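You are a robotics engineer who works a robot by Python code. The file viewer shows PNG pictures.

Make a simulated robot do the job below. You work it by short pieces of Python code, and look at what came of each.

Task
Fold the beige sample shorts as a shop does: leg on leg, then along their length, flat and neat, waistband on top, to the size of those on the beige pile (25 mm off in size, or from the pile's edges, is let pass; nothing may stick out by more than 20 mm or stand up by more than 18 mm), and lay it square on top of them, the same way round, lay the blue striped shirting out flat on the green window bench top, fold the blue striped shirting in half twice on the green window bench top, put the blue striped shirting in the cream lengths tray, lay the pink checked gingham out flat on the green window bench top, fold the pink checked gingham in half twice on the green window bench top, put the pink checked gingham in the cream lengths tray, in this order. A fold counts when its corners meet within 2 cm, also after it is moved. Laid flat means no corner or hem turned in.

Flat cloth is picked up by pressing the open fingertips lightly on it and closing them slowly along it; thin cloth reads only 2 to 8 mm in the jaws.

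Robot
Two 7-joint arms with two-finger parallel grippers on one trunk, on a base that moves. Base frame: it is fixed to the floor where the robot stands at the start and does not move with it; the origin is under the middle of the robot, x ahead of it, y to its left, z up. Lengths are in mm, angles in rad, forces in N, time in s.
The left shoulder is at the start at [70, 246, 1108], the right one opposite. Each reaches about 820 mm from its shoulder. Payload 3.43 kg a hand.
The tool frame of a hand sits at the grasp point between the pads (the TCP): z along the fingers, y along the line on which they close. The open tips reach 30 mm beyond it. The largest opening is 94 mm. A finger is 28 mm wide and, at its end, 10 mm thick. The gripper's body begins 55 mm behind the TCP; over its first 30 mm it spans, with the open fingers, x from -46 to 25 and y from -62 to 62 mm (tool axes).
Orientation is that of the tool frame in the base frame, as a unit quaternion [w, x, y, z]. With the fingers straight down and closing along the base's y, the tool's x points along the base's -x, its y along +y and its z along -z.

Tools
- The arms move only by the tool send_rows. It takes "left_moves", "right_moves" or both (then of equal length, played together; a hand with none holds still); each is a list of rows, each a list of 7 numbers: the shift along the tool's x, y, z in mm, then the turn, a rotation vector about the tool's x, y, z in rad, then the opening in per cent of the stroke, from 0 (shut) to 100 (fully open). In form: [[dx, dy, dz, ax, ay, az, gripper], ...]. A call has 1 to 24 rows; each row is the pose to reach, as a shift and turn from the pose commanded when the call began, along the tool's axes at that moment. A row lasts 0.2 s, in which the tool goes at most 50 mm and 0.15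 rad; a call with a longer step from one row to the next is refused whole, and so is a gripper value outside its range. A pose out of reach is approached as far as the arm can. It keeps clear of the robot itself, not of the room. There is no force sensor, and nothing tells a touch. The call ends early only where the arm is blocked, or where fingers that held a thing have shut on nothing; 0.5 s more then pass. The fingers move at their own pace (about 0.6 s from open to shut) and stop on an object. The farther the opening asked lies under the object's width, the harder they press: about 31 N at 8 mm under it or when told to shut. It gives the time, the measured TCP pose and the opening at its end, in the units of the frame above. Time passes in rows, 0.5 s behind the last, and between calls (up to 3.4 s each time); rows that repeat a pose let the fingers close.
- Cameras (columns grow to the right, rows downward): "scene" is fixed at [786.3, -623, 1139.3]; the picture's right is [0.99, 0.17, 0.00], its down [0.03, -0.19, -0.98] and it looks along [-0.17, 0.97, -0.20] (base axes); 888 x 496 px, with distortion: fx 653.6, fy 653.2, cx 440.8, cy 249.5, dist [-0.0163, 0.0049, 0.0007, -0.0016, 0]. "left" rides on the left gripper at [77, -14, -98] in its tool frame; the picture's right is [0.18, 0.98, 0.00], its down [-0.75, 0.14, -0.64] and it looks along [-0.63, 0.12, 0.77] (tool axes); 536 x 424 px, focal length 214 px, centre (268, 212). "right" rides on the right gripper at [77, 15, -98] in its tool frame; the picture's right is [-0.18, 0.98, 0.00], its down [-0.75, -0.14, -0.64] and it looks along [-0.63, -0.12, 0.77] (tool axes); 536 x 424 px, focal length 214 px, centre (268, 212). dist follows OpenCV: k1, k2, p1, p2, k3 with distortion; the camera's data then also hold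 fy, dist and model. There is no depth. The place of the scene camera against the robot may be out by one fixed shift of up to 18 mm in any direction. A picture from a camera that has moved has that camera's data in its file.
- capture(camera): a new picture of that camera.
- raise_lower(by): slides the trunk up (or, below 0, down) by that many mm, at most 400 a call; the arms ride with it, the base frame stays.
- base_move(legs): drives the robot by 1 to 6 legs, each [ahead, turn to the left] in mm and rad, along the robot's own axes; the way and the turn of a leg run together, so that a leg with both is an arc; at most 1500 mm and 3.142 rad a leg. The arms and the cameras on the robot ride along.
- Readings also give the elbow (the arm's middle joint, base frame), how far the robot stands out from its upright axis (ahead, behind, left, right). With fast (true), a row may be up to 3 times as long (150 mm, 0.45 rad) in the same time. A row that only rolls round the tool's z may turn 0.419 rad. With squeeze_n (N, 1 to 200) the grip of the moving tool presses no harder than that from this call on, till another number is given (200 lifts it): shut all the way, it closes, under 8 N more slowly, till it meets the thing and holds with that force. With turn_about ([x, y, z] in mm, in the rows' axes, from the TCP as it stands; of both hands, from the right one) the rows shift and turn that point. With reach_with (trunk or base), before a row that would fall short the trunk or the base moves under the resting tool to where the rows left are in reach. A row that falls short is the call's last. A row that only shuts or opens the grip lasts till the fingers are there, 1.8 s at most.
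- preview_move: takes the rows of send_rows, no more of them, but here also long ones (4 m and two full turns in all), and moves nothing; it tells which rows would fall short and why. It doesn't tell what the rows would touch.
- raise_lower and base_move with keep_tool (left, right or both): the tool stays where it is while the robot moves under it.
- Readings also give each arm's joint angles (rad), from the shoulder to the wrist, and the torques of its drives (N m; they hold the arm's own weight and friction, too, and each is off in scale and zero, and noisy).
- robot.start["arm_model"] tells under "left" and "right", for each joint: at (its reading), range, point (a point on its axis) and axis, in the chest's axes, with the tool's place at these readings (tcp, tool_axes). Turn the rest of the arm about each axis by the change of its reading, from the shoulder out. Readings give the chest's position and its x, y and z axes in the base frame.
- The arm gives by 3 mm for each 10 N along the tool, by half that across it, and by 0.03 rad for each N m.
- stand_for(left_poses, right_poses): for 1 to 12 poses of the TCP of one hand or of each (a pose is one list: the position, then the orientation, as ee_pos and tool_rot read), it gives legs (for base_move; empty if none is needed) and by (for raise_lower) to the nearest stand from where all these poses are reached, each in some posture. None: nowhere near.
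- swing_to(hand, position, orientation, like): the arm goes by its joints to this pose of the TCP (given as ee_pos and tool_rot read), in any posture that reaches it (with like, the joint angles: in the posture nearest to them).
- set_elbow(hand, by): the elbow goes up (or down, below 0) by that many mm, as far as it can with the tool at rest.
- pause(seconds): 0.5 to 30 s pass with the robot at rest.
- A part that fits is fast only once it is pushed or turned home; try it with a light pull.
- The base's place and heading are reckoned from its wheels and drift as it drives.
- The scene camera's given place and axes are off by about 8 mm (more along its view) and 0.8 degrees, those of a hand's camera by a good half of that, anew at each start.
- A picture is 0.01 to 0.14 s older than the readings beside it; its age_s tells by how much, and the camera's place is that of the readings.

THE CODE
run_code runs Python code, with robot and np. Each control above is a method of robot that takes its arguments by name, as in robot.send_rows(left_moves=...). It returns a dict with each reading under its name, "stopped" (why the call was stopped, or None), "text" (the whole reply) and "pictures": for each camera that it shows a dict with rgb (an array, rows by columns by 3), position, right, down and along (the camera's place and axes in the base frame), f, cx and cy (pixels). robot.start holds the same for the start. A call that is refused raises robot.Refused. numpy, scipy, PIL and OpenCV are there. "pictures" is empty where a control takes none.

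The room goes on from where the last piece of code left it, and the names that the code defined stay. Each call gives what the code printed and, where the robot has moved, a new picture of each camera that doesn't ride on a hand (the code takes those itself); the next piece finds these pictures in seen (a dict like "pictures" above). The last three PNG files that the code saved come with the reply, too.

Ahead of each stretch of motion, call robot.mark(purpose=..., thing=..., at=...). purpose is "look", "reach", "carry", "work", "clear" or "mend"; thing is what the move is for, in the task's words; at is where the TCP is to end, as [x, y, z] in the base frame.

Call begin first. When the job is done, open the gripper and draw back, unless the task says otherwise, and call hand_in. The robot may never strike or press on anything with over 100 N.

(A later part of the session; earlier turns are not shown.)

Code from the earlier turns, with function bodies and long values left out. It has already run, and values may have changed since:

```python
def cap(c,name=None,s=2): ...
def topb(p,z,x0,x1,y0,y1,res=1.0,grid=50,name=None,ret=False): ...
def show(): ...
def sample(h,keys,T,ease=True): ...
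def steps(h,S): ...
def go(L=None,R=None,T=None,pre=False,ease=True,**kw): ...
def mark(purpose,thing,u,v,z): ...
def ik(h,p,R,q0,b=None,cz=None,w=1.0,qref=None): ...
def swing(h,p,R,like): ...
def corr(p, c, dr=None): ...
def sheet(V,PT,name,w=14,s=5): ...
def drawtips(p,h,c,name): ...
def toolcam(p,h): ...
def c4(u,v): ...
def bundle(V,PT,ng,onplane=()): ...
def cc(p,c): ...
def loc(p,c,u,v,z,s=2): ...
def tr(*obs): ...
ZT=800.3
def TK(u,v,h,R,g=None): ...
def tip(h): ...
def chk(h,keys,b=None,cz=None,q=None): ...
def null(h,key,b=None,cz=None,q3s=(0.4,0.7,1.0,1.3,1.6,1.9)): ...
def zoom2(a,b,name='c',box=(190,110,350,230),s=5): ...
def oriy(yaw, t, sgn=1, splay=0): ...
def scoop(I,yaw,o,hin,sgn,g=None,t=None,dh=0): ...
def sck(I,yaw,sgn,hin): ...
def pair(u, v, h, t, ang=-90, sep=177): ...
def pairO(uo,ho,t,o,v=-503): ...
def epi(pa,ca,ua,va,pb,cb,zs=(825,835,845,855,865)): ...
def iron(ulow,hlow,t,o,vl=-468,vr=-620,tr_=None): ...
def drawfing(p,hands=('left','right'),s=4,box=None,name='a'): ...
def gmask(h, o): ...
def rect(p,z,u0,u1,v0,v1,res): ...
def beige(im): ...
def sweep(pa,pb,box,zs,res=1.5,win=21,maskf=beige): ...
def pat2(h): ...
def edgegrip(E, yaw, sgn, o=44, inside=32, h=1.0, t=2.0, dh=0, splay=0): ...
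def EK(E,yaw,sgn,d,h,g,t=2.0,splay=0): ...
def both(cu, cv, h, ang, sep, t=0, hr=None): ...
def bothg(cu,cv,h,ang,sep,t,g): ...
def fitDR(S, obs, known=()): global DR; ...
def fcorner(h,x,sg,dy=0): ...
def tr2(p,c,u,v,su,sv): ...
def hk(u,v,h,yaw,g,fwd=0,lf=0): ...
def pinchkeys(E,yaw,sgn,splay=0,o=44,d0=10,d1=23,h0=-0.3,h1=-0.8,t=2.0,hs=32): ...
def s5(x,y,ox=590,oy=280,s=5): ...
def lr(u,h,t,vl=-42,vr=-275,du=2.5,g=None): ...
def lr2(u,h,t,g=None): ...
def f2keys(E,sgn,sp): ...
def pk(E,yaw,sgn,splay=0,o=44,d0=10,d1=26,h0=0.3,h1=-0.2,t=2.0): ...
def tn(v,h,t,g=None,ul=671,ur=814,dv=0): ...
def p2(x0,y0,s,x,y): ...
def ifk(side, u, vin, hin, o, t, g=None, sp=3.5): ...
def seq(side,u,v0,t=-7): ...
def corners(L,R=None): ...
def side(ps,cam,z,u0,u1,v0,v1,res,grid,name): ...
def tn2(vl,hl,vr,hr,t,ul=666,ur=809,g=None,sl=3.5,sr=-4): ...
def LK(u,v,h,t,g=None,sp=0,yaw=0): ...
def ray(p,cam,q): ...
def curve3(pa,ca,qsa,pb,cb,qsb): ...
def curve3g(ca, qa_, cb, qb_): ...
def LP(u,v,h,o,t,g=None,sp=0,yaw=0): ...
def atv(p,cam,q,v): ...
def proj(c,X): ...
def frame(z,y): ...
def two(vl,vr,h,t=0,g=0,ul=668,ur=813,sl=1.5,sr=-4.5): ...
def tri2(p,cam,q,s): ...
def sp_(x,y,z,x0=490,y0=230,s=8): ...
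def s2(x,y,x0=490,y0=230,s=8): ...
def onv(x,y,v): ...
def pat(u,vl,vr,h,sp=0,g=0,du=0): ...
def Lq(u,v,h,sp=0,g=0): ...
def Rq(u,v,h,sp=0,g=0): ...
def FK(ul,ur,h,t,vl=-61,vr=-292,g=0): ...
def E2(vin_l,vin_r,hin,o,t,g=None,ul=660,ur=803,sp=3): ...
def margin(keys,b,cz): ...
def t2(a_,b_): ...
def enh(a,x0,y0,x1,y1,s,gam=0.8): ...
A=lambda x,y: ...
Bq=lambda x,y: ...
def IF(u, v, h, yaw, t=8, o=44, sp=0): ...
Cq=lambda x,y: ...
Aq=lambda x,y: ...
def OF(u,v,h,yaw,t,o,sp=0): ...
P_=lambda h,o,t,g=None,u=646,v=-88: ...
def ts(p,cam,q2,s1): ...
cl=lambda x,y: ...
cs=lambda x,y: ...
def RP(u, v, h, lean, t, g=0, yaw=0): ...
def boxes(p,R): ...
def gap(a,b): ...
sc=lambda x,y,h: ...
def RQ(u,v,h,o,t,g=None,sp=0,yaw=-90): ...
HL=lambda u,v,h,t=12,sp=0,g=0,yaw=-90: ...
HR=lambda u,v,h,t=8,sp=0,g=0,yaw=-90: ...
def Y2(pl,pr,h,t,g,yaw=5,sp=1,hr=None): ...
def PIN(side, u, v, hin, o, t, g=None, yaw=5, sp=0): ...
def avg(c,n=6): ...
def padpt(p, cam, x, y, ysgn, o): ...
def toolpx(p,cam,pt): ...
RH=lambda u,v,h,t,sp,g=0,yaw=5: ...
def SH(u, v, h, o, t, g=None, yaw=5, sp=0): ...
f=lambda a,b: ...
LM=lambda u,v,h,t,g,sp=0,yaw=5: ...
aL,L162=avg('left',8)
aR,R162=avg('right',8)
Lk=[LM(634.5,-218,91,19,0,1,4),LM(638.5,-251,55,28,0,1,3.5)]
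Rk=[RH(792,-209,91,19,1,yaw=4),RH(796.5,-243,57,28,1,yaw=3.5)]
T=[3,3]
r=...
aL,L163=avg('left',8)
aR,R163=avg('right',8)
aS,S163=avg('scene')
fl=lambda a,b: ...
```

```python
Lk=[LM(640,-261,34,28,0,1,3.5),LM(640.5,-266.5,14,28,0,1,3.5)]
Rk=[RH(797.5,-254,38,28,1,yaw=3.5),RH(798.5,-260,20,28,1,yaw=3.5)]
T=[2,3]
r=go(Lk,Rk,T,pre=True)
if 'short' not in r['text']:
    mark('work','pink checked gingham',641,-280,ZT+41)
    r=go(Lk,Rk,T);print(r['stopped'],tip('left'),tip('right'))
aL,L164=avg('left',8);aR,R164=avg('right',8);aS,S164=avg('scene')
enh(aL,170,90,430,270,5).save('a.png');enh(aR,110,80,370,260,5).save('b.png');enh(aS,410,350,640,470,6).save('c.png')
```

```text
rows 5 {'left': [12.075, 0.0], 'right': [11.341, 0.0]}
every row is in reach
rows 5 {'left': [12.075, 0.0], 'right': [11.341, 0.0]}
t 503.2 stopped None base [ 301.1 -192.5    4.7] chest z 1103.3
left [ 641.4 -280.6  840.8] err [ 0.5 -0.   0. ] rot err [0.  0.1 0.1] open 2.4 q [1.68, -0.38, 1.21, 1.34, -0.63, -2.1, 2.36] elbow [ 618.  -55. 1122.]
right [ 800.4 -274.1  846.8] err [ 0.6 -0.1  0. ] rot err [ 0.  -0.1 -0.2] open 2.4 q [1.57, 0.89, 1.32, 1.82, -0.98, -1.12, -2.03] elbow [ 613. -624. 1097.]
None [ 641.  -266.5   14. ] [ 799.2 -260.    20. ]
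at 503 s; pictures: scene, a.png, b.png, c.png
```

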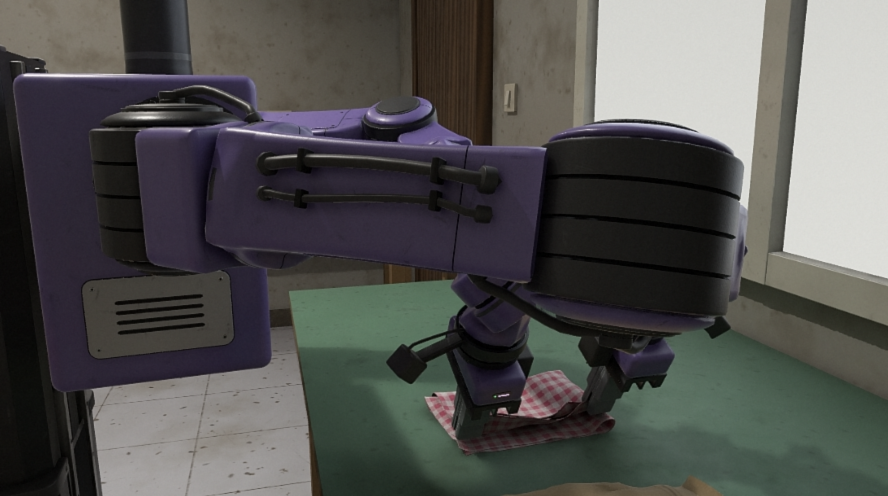

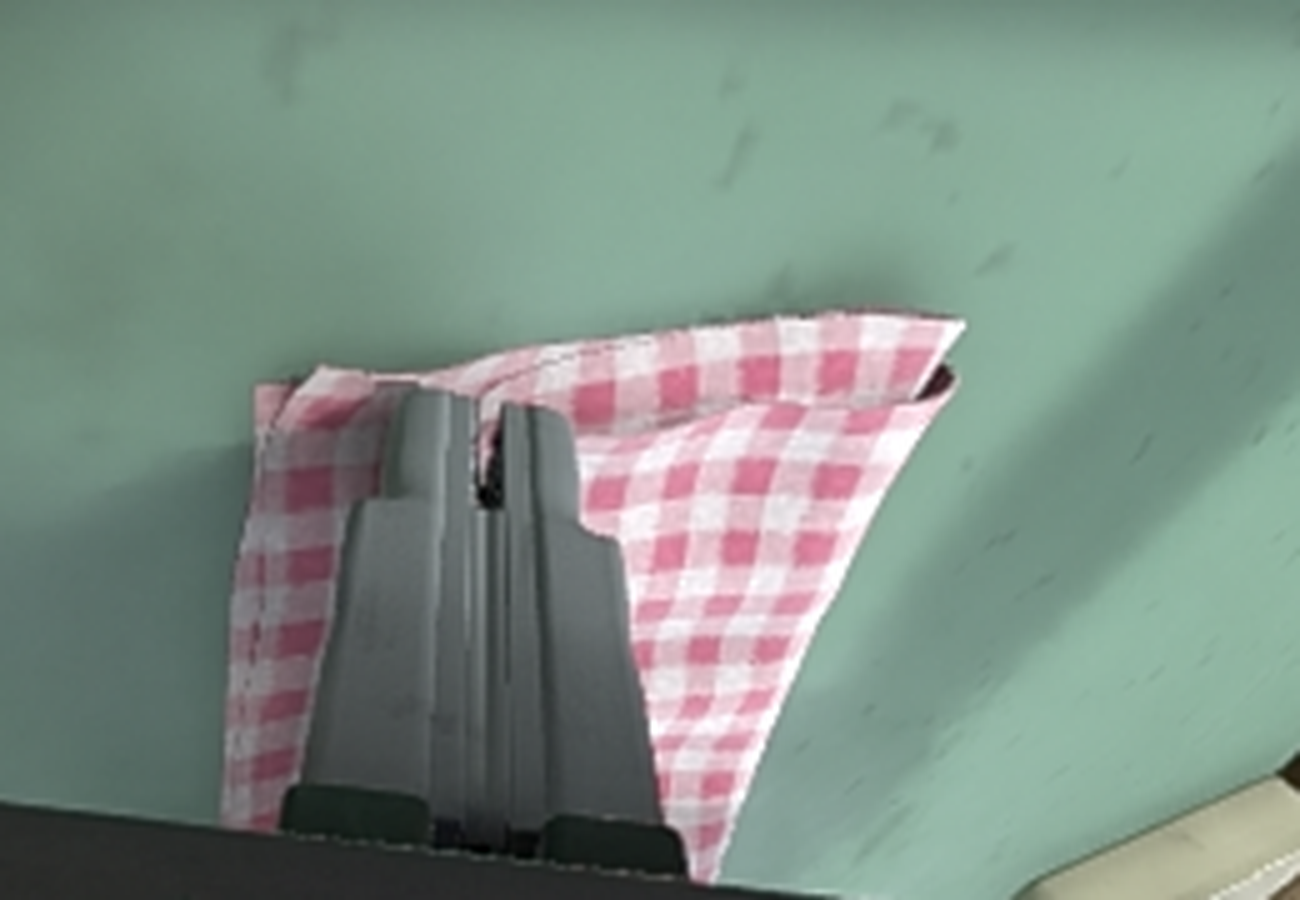

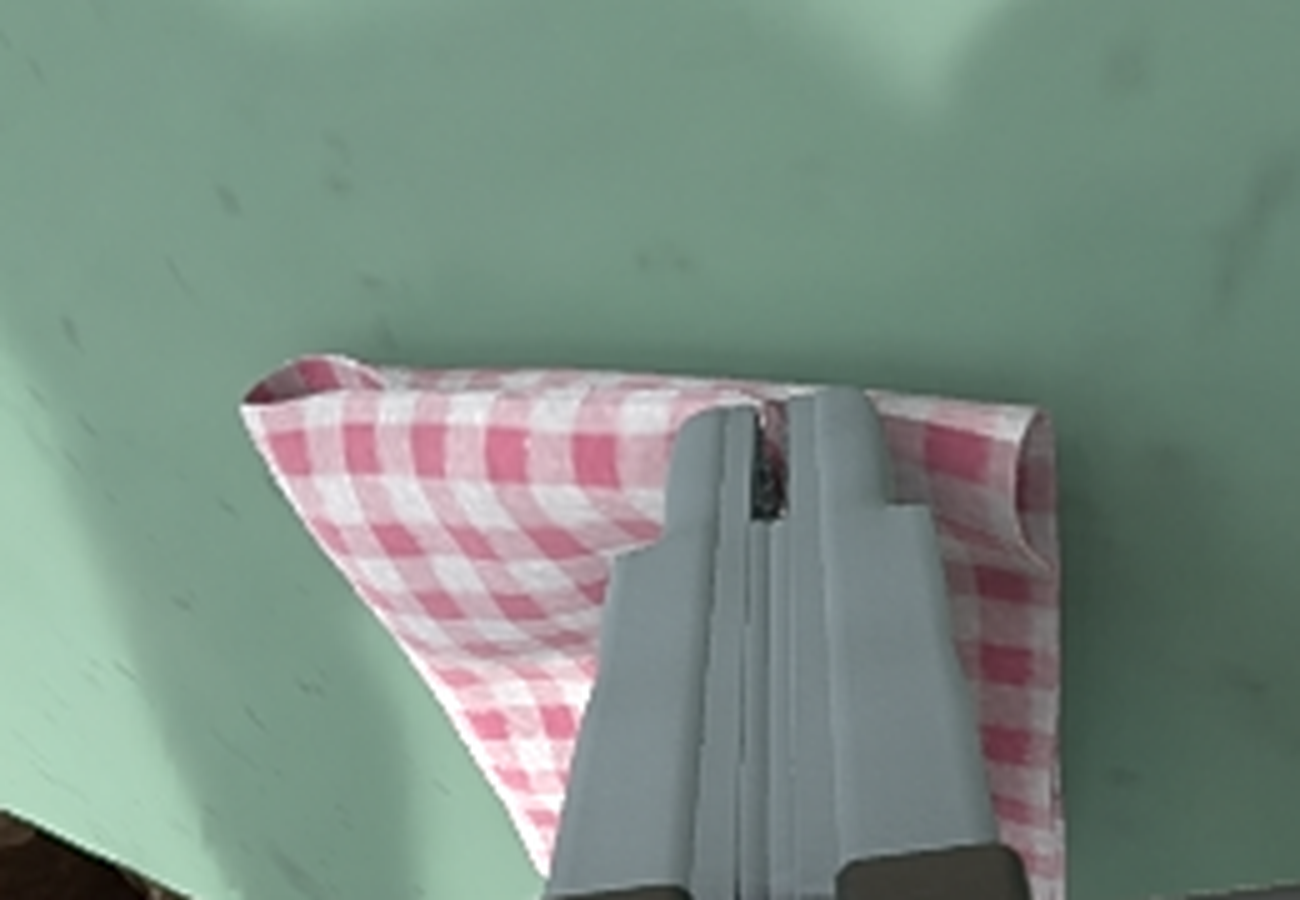

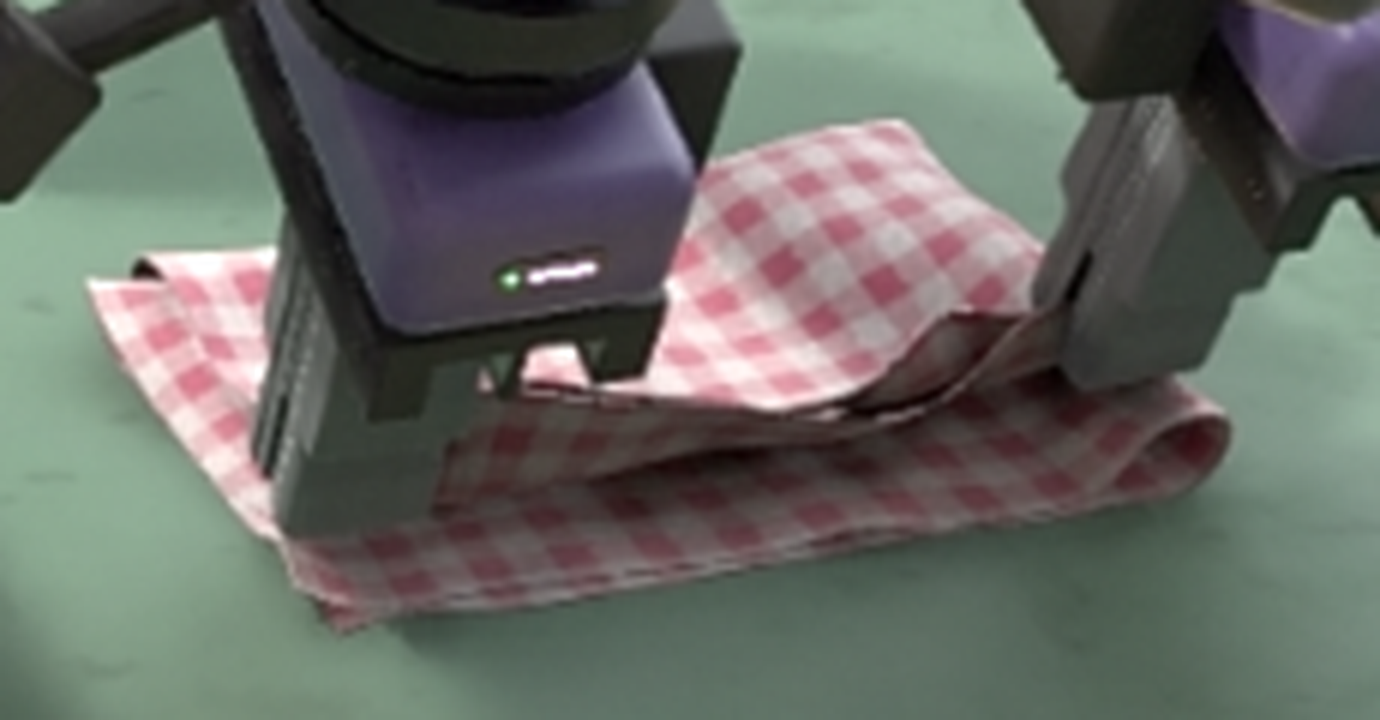

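```python
fl=lambda a,b:ts(L164,'left',p2(170,90,5,*a),(410+b[0]/6-.5,350+b[1]/6-.5))
print('NR',fl((255,383),(337,632)),loc(L164,'left',*p2(170,90,5,255,383),ZT+1),'FR',fl((322,366),(290,590)))
print('inner apex',fl((963,320),(85,283)),'outer apex',fl((960,378),(133,265)))
fr=lambda a,b:ts(R164,'right',p2(110,80,5,*a),(410+b[0]/6-.5,350+b[1]/6-.5))
print('loop corner',fr((1045,410),(1232,435)),'apex',fr((243,405),(900,122)))
enh(aL,210,150,290,210,14).save('a.png');enh(aS,445,425,495,465,22).save('b.png')
```

```text
NR (array([ 6.324e+02, -2.958e+02, -1.000e-01]), [0.4, 0.4]) [ 631.2 -296.3  801.3] FR (array([ 626. , -289.6,    6. ]), [0.1, 0.1])
inner apex (array([ 611.9, -187.2,   21.5]), [0.4, 0.4]) outer apex (array([ 625.4, -172.3,   17.3]), [0.4, 0.4])
loop corner (array([ 810.6, -288.7,   11.6]), [0.6, 0.6]) apex (array([ 800.5, -161.8,   25.3]), [0.6, 0.6])
at 503 s; pictures: a.png, b.png
```

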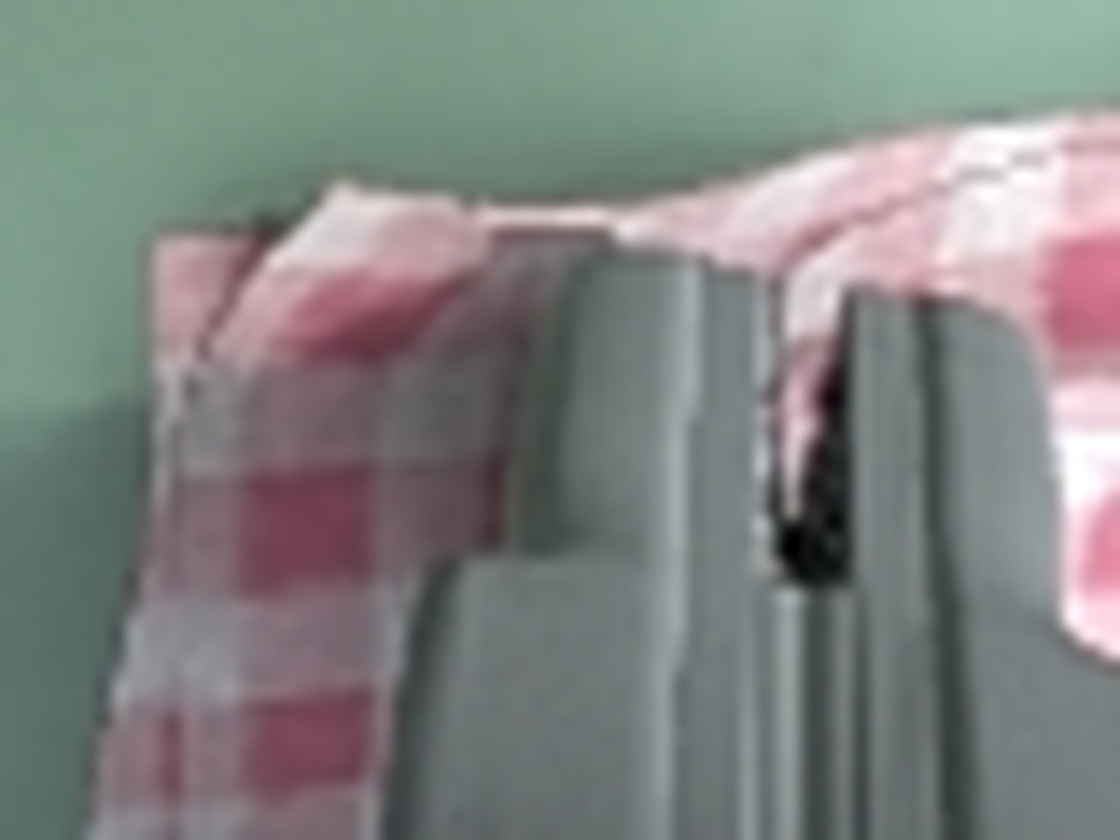

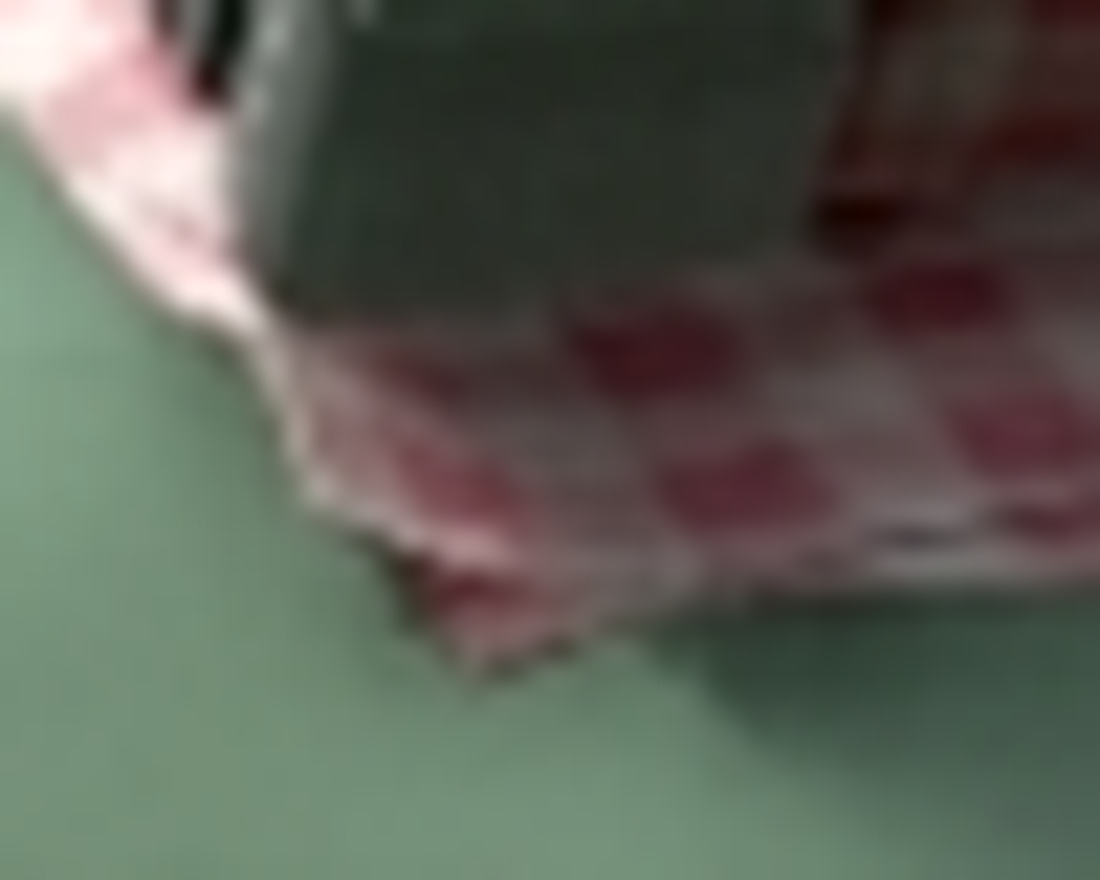

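```python
Lk=[LP(640.5,-265.8,15,13,20,sp=1,yaw=3.5),LP(640.5,-266,15.5,34,10,sp=1,yaw=3.5)]
Rk=[RQ(798.5,-259.3,22,13,19,sp=-1,yaw=3.5),RQ(798.5,-259.5,23,34,9,sp=-1,yaw=3.5)]
T=[2,3]
print(steps('left',sample('left',Lk,T)))
r=go(Lk,Rk,T,pre=True)
if 'short' not in r['text']:
    mark('clear','pink checked gingham',641,-288,ZT+42)
    r=go(Lk,Rk,T);print(r['stopped'],tip('left'),tip('right'))
aL,L165=avg('left',8);aR,R165=avg('right',8);aS,S165=avg('scene')
enh(aL,200,120,360,240,8).save('a.png');enh(aR,170,110,330,230,8).save('b.png');enh(aS,410,350,640,470,6).save('c.png')
```

```text
(np.float64(2.411337861015896), 0.07530456016093053)
rows 5 {'left': [2.411, 0.075], 'right': [2.499, 0.084]}
every row is in reach
rows 5 {'left': [2.411, 0.075], 'right': [2.499, 0.084]}
t 504.8 stopped None base [ 301.1 -192.5    4.7] chest z 1103.2
left [ 641.8 -288.3  841.8] err [ 0.5 -0.4 -0.6] rot err [0.2 0.  0.1] open 34.6 q [1.59, -0.16, 1.35, 1.58, -0.96, -1.84, 2.29] elbow [ 637.    6. 1103.]
right [ 800.9 -281.3  850.1] err [ 0.6 -0.4 -0.2] rot err [ 0.1  0.1 -0.2] open 34.3 q [1.74, 0.73, 1.19, 1.8, -1.02, -1.36, -1.74] elbow [ 638. -587. 1132.]
None [ 642. -283.   12.] [ 800.1 -276.6   20.2]
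at 505 s; pictures: scene, a.png, b.png, c.png
```

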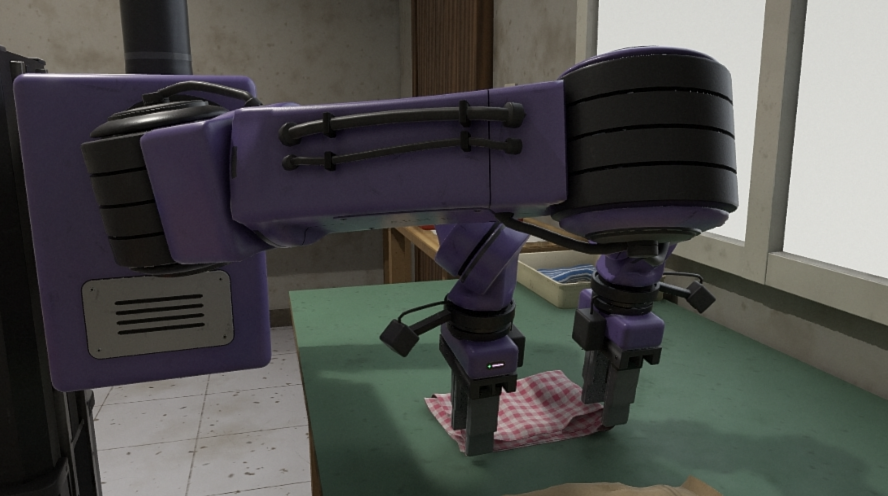

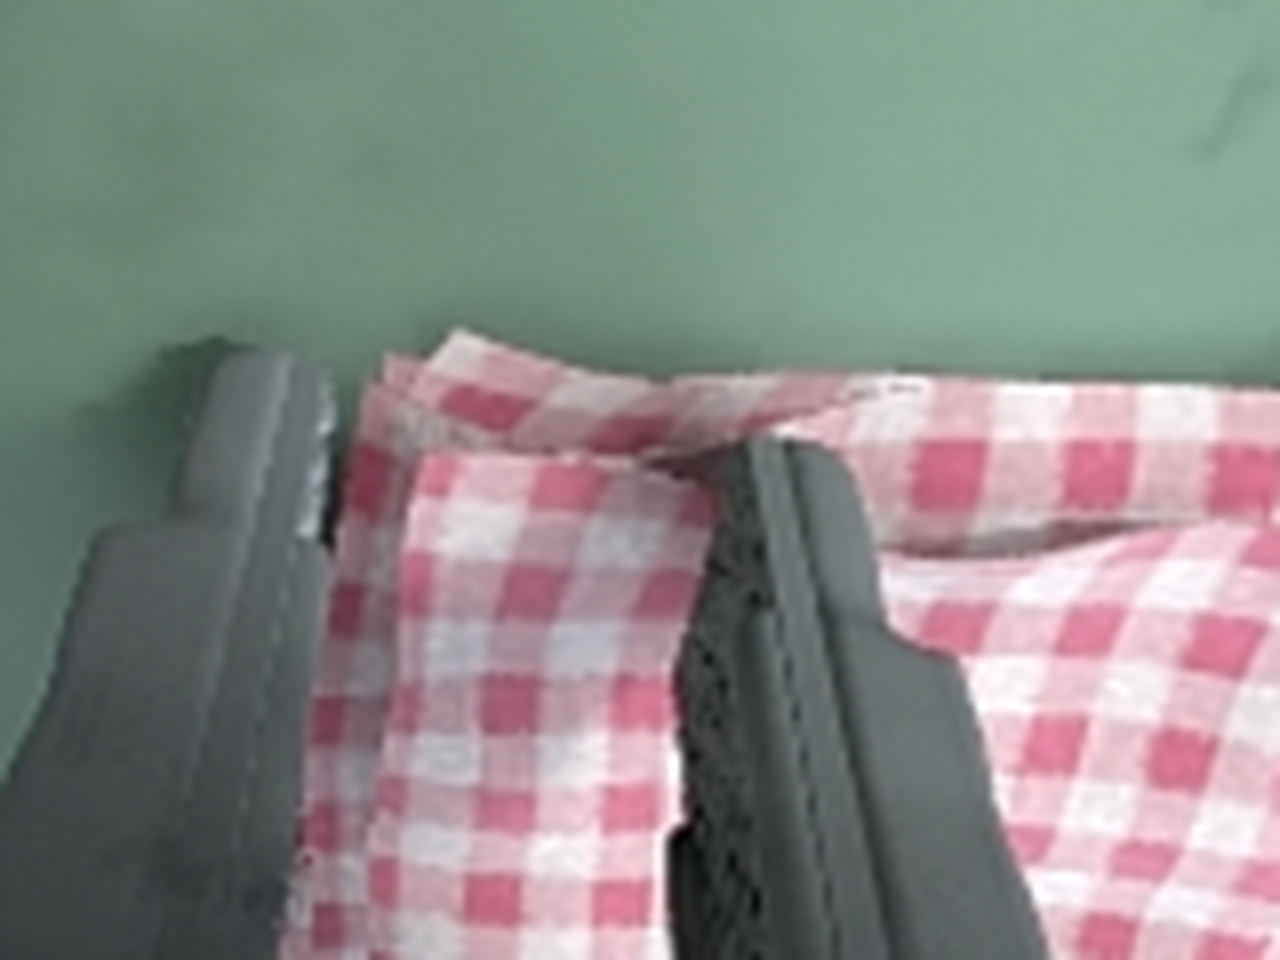

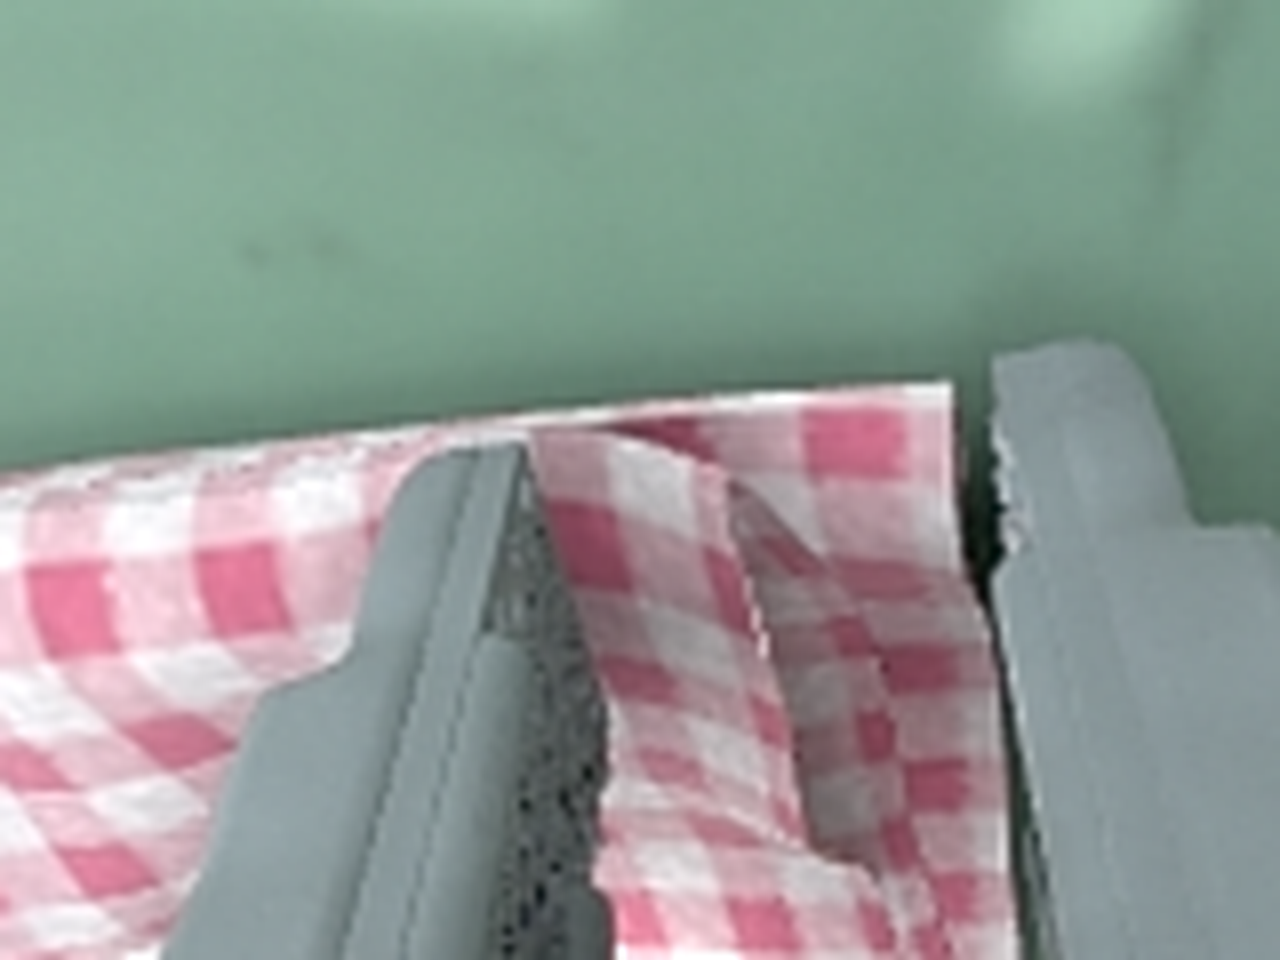

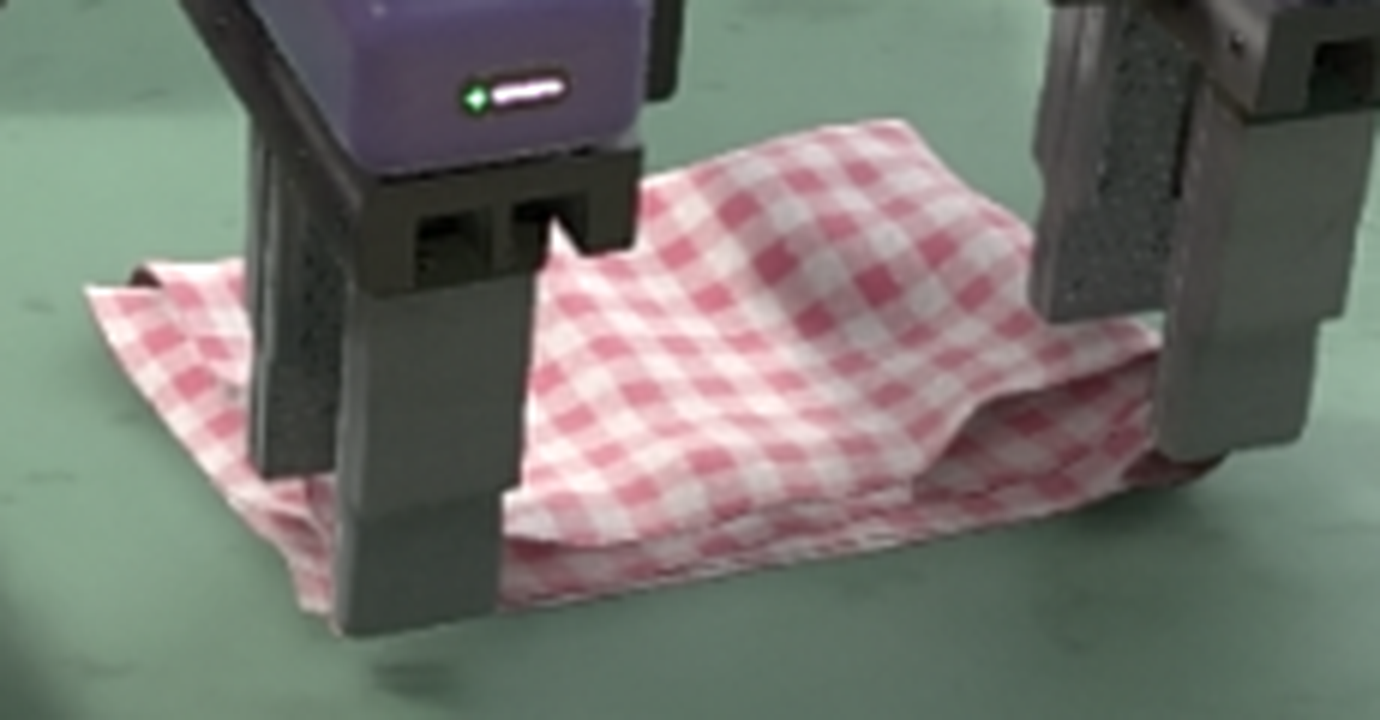

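```python
for a in [(408,560),(400,640),(392,720),(380,800),(370,880)]:
    print(a,ts(L165,'left',p2(200,120,8,*a),(410+507/6-.5,350+535/6-.5)))
for n,a,hs in [('NR',(388,355),(1,)),('FR',(458,330),(4,7)),('FL',(372,378),(4,8)),('NL',(425,458),(6,10,14,18))]:
    print(n,[loc(L165,'left',*p2(200,120,8,*a),ZT+h) for h in hs])
print('Rloop',ts(R165,'right',p2(170,110,8,728,478),(410+1160/6-.5,350+350/6-.5)))
aL,L165=avg('left',16);enh(aL,235,152,295,197,20,0.8).save('a.png')
```

```text
(408, 560) (array([ 660. , -290. ,    6.4]), [8.0, 8.0])
(400, 640) (array([ 663.3, -289.9,    8.6]), [4.0, 4.0])
(392, 720) (array([ 666. , -290.5,   11.5]), [0.1, 0.1])
(380, 800) (array([ 668. , -292.1,   15.3]), [3.8, 3.8])
(370, 880) (array([ 669.4, -293.8,   19.7]), [7.5, 7.5])
NR [array([ 632. , -296.3,  801.3])]
FR [array([ 627.1, -291.4,  804.3]), array([ 625.5, -292.1,  807.3])]
FL [array([ 632.9, -297.9,  804.3]), array([ 630.6, -298.7,  808.3])]
NL [array([ 639.1, -292.1,  806.3]), array([ 636.6, -293.1,  810.3]), array([ 634.1, -294.1,  814.3]), array([ 631.6, -295. ,  818.3])]
Rloop (array([ 805.7, -271.2,   20.5]), [0.8, 0.8])
at 505 s; pictures: a.png
```

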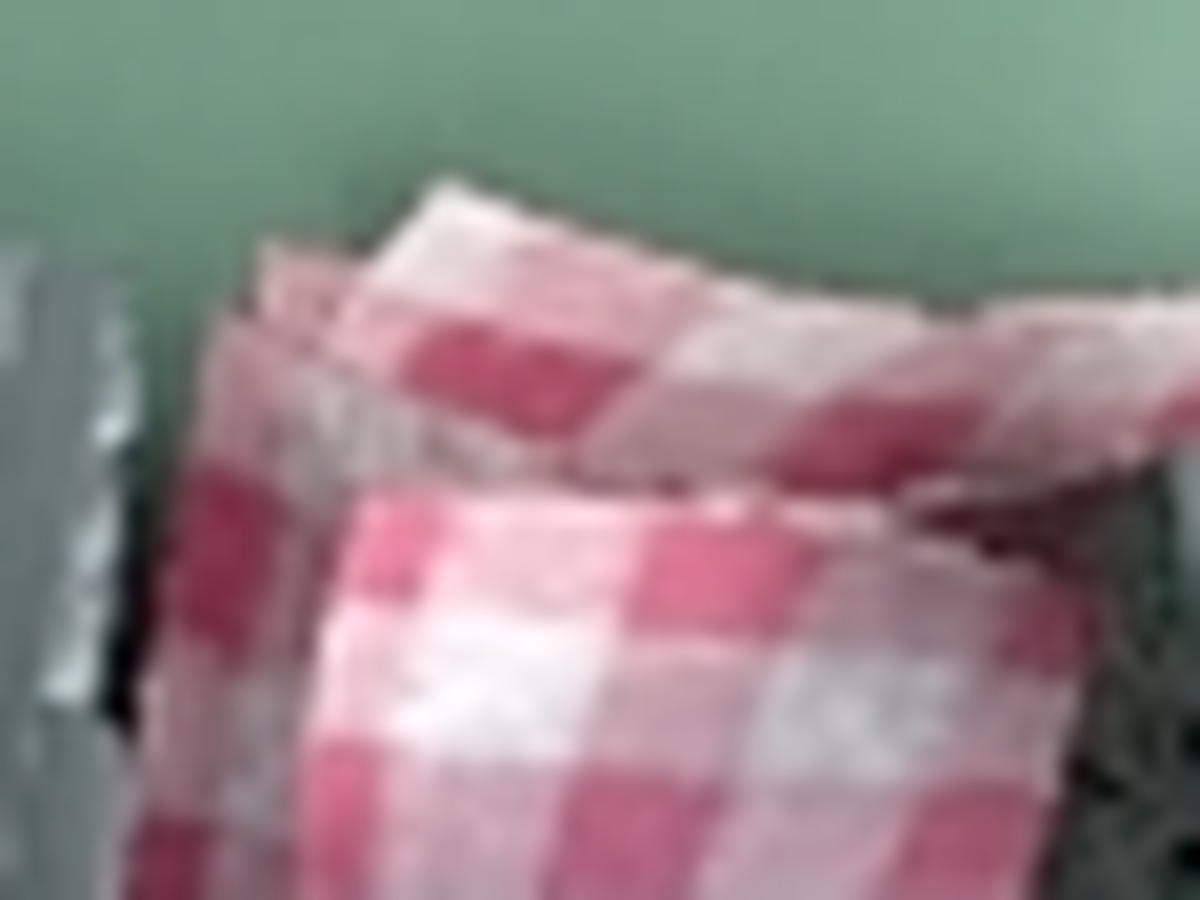

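```python
for n,a,hs in [('upper',(728,478),(16,20,24,28)),('lower',(950,382),(8,12,16)),('e1',(765,650),(16,20,24)),('e2',(805,840),(16,20,24))]:
    print(n,[loc(R165,'right',*p2(170,110,8,*a),ZT+h) for h in hs])
aS,S165=avg('scene',12);enh(aS,545,385,625,445,16).save('a.png');cap('right','b')
```

```text
upper [array([ 803.8, -270.6,  816.3]), array([ 806.1, -271.7,  820.3]), array([ 808.5, -272.7,  824.3]), array([ 810.9, -273.8,  828.3])]
lower [array([ 807.1, -287.9,  808.3]), array([ 809.2, -288.3,  812.3]), array([ 811.3, -288.7,  816.3])]
e1 [array([ 786.8, -271.3,  816.3]), array([ 789.8, -272.4,  820.3]), array([ 792.7, -273.4,  824.3])]
e2 [array([ 764.6, -272.2,  816.3]), array([ 768.3, -273.2,  820.3]), array([ 772. , -274.2,  824.3])]
at 505 s; pictures: a.png, b.png
```

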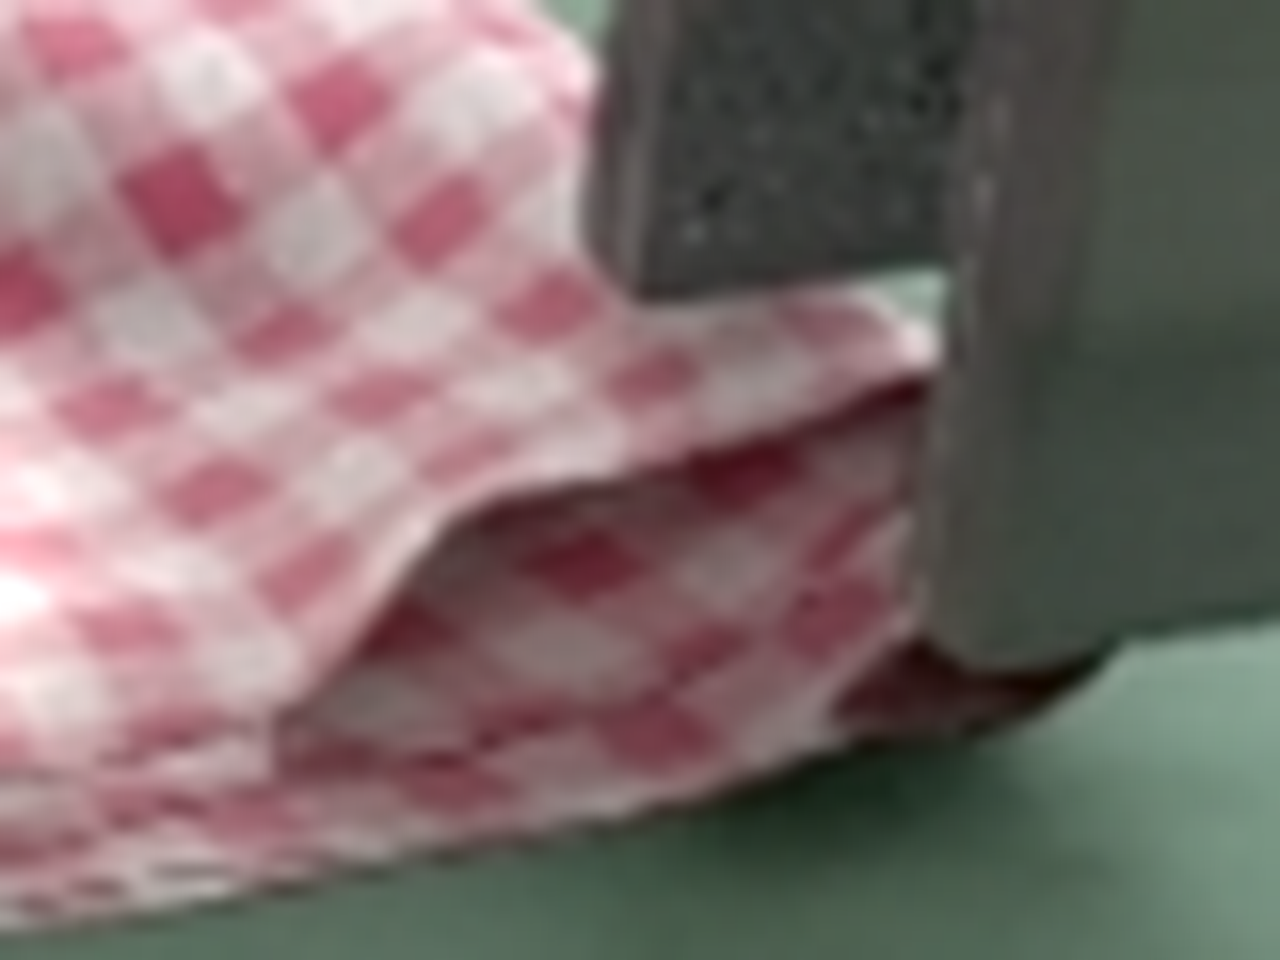

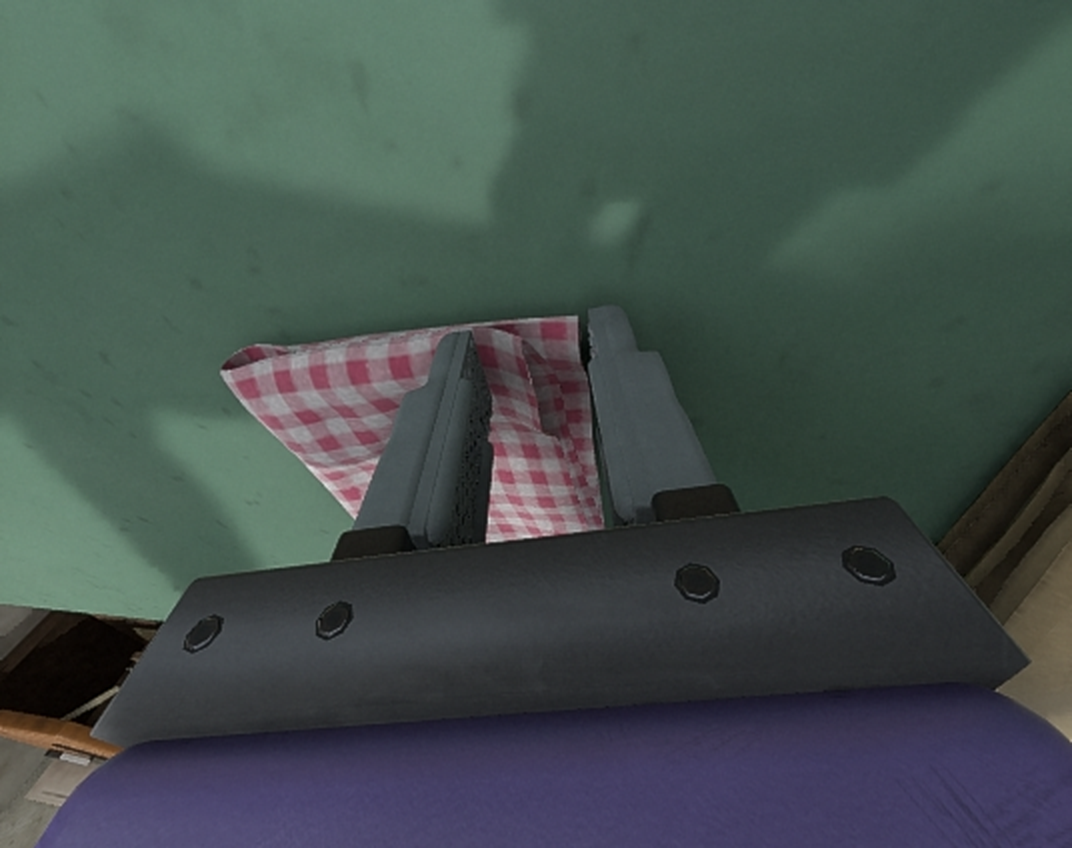

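```python
aR,R165=avg('right',12);enh(aR,100,155,250,235,9).save('a.png');enh(aS,505,360,605,430,13).save('b.png')
```

```text
at 505 s; pictures: a.png, b.png
```

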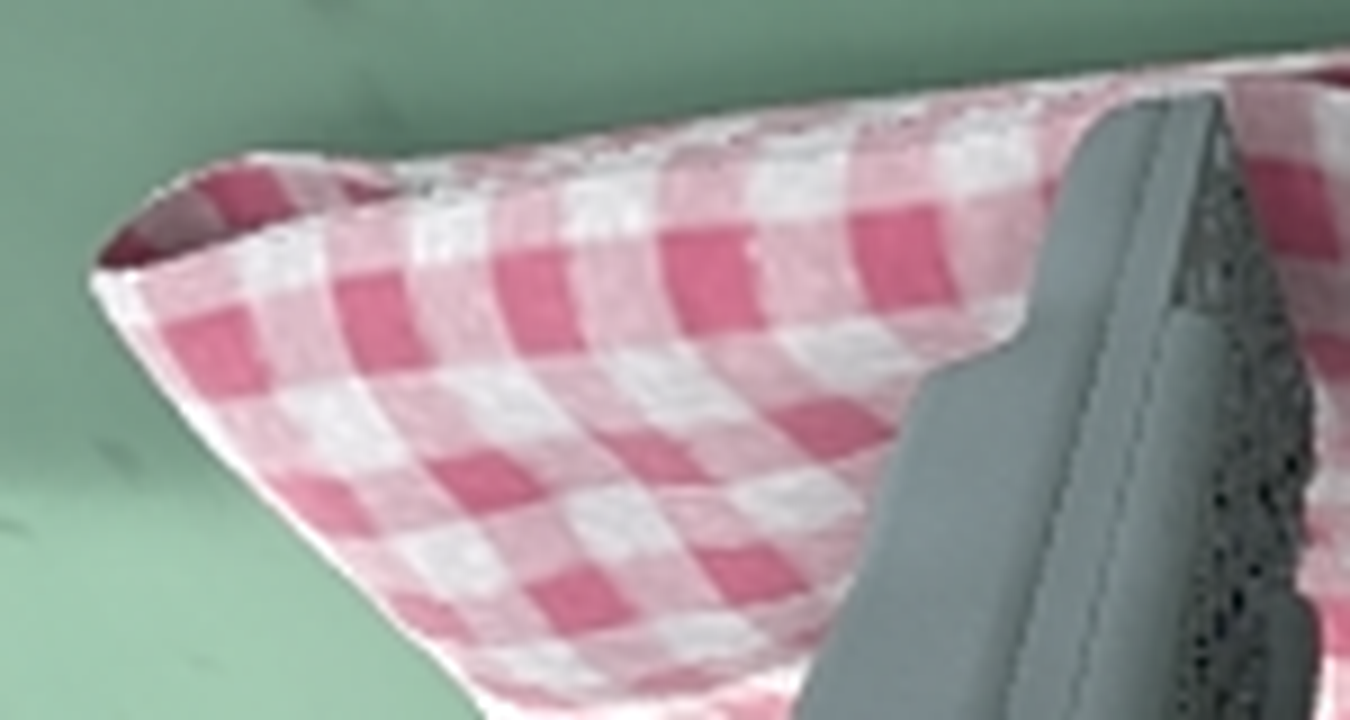

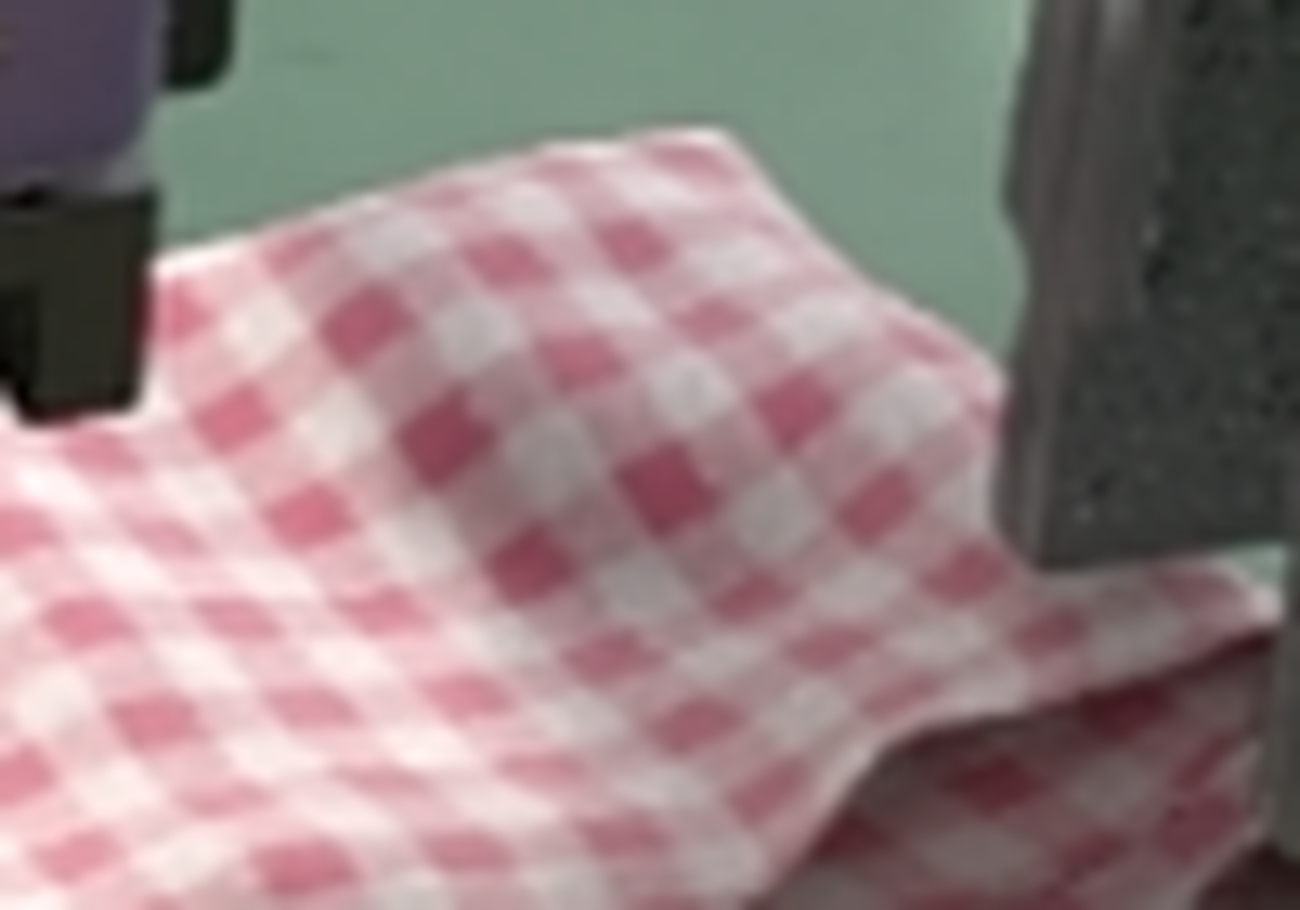

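```python
M=[((215,355),(695,165)),((382,322),(775,215)),((712,278),(915,340)),((903,257),(985,410)),((325,505),(565,165)),((485,482),(632,243)),((652,457),(712,318)),((830,430),(795,408)),((430,617),(440,195)),((578,598),(508,262)),((752,572),(580,358))]
for a,b in M: print(ts(R165,'right',p2(100,155,9,*a),(505+b[0]/13-.5,360+b[1]/13-.5)))
for h in(2,8,14,20):print(h,loc(R165,'right',*p2(100,155,9,250,152),ZT+h),loc(R165,'right',*p2(100,155,9,700,122),ZT+h))
```

```text
(array([ 794.1, -170.4,   27. ]), [0.3, 0.3])
(array([ 796.1, -185.9,   26.7]), [0.6, 0.6])
(array([ 797.8, -213.9,   24.8]), [1.0, 1.0])
(array([ 798.1, -228.9,   23.6]), [1.4, 1.4])
(array([ 779.4, -172.5,   29. ]), [0.1, 0.1])
(array([ 780.1, -186.8,   26.6]), [0.1, 0.1])
(array([ 781.6, -202.2,   25.1]), [0.1, 0.1])
(array([ 782.8, -217.9,   22.7]), [0.5, 0.5])
(array([ 765.4, -174.2,   28.1]), [0.0, 0.0])
(array([ 766.6, -188.6,   26.7]), [0.1, 0.1])
(array([ 767.1, -204.3,   23.5]), [0.1, 0.1])
2 [ 797.6 -157.4  802.3] [ 798.9 -202.6  802.3]
8 [ 801.1 -164.   808.3] [ 802.3 -207.2  808.3]
14 [ 804.5 -170.6  814.3] [ 805.7 -211.7  814.3]
20 [ 808.  -177.2  820.3] [ 809.1 -216.2  820.3]
at 505 s; pictures: none, as the robot has not moved
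```

```python
Lk=[LP(641,-280,19,34,6,sp=0,yaw=3.5),LP(641,-288,14,34,3,sp=0,yaw=3.5),LP(641,-288,3.8,34,2,sp=0,yaw=3.5),LP(641,-288,3.8,34,2,sp=0,yaw=3.5),LP(641,-288,3.8,34,2,sp=0,yaw=3.5)]
Rk=[RH(797,-262,42,7,4,g=26,yaw=3.5),RH(780,-205,46,4,8,g=0,yaw=3.5),RH(762,-177,36,2,9,yaw=3.5),RH(760,-179,21,2,9,yaw=3.5),RH(761,-195,18.5,2,9,yaw=3.5)]
T=[2,2,2,2,3]
print([gap(a,b) for a,b in zip(Lk,Rk)],steps('right',sample('right',Rk,T)))
r=go(Lk,Rk,T,pre=True)
if 'short' not in r['text'] and min(gap(a,b) for a,b in zip(Lk,Rk))>15:
    mark('work','pink checked gingham',765,-196,ZT+48)
    r=go(Lk,Rk,T);print(r['stopped'],tip('left'),tip('right'))
aL,L166=avg('left',8);aR,R166=avg('right',8);aS,S166=avg('scene')
enh(aL,200,120,420,260,6).save('a.png');enh(aR,200,60,440,260,5).save('b.png');enh(aS,410,350,640,470,6).save('c.png')
```

```text
[67, 77, 78, 75, 69] (np.float64(32.535920022371585), 0.04602874535022658)
rows 11 {'left': [6.559, 0.038], 'right': [32.536, 0.046]}
every row is in reach
rows 11 {'left': [6.559, 0.038], 'right': [32.536, 0.046]}
t 507.6 stopped None base [ 301.1 -192.5    4.7] chest z 1103.6
left [ 642.7 -305.7  833.2] err [ 0.6  0.3 -0.3] rot err [ 0.3  0.2 -0. ] open 34.6 q [1.52, -0.12, 1.38, 1.6, -1.09, -1.72, 2.23] elbow [ 638.   16. 1084.]
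right [ 765.8 -195.3  848.3] err [ 0.1  0.4 -0.1] rot err [ 0.1  0.1 -0. ] open 0.0 q [1.74, 0.39, 1.18, 1.64, -0.82, -1.51, -1.55] elbow [ 674. -496. 1140.]
None [ 642.5 -304.5    2.9] [ 761.1 -194.5   18.4]
at 508 s; pictures: scene, a.png, b.png, c.png
```

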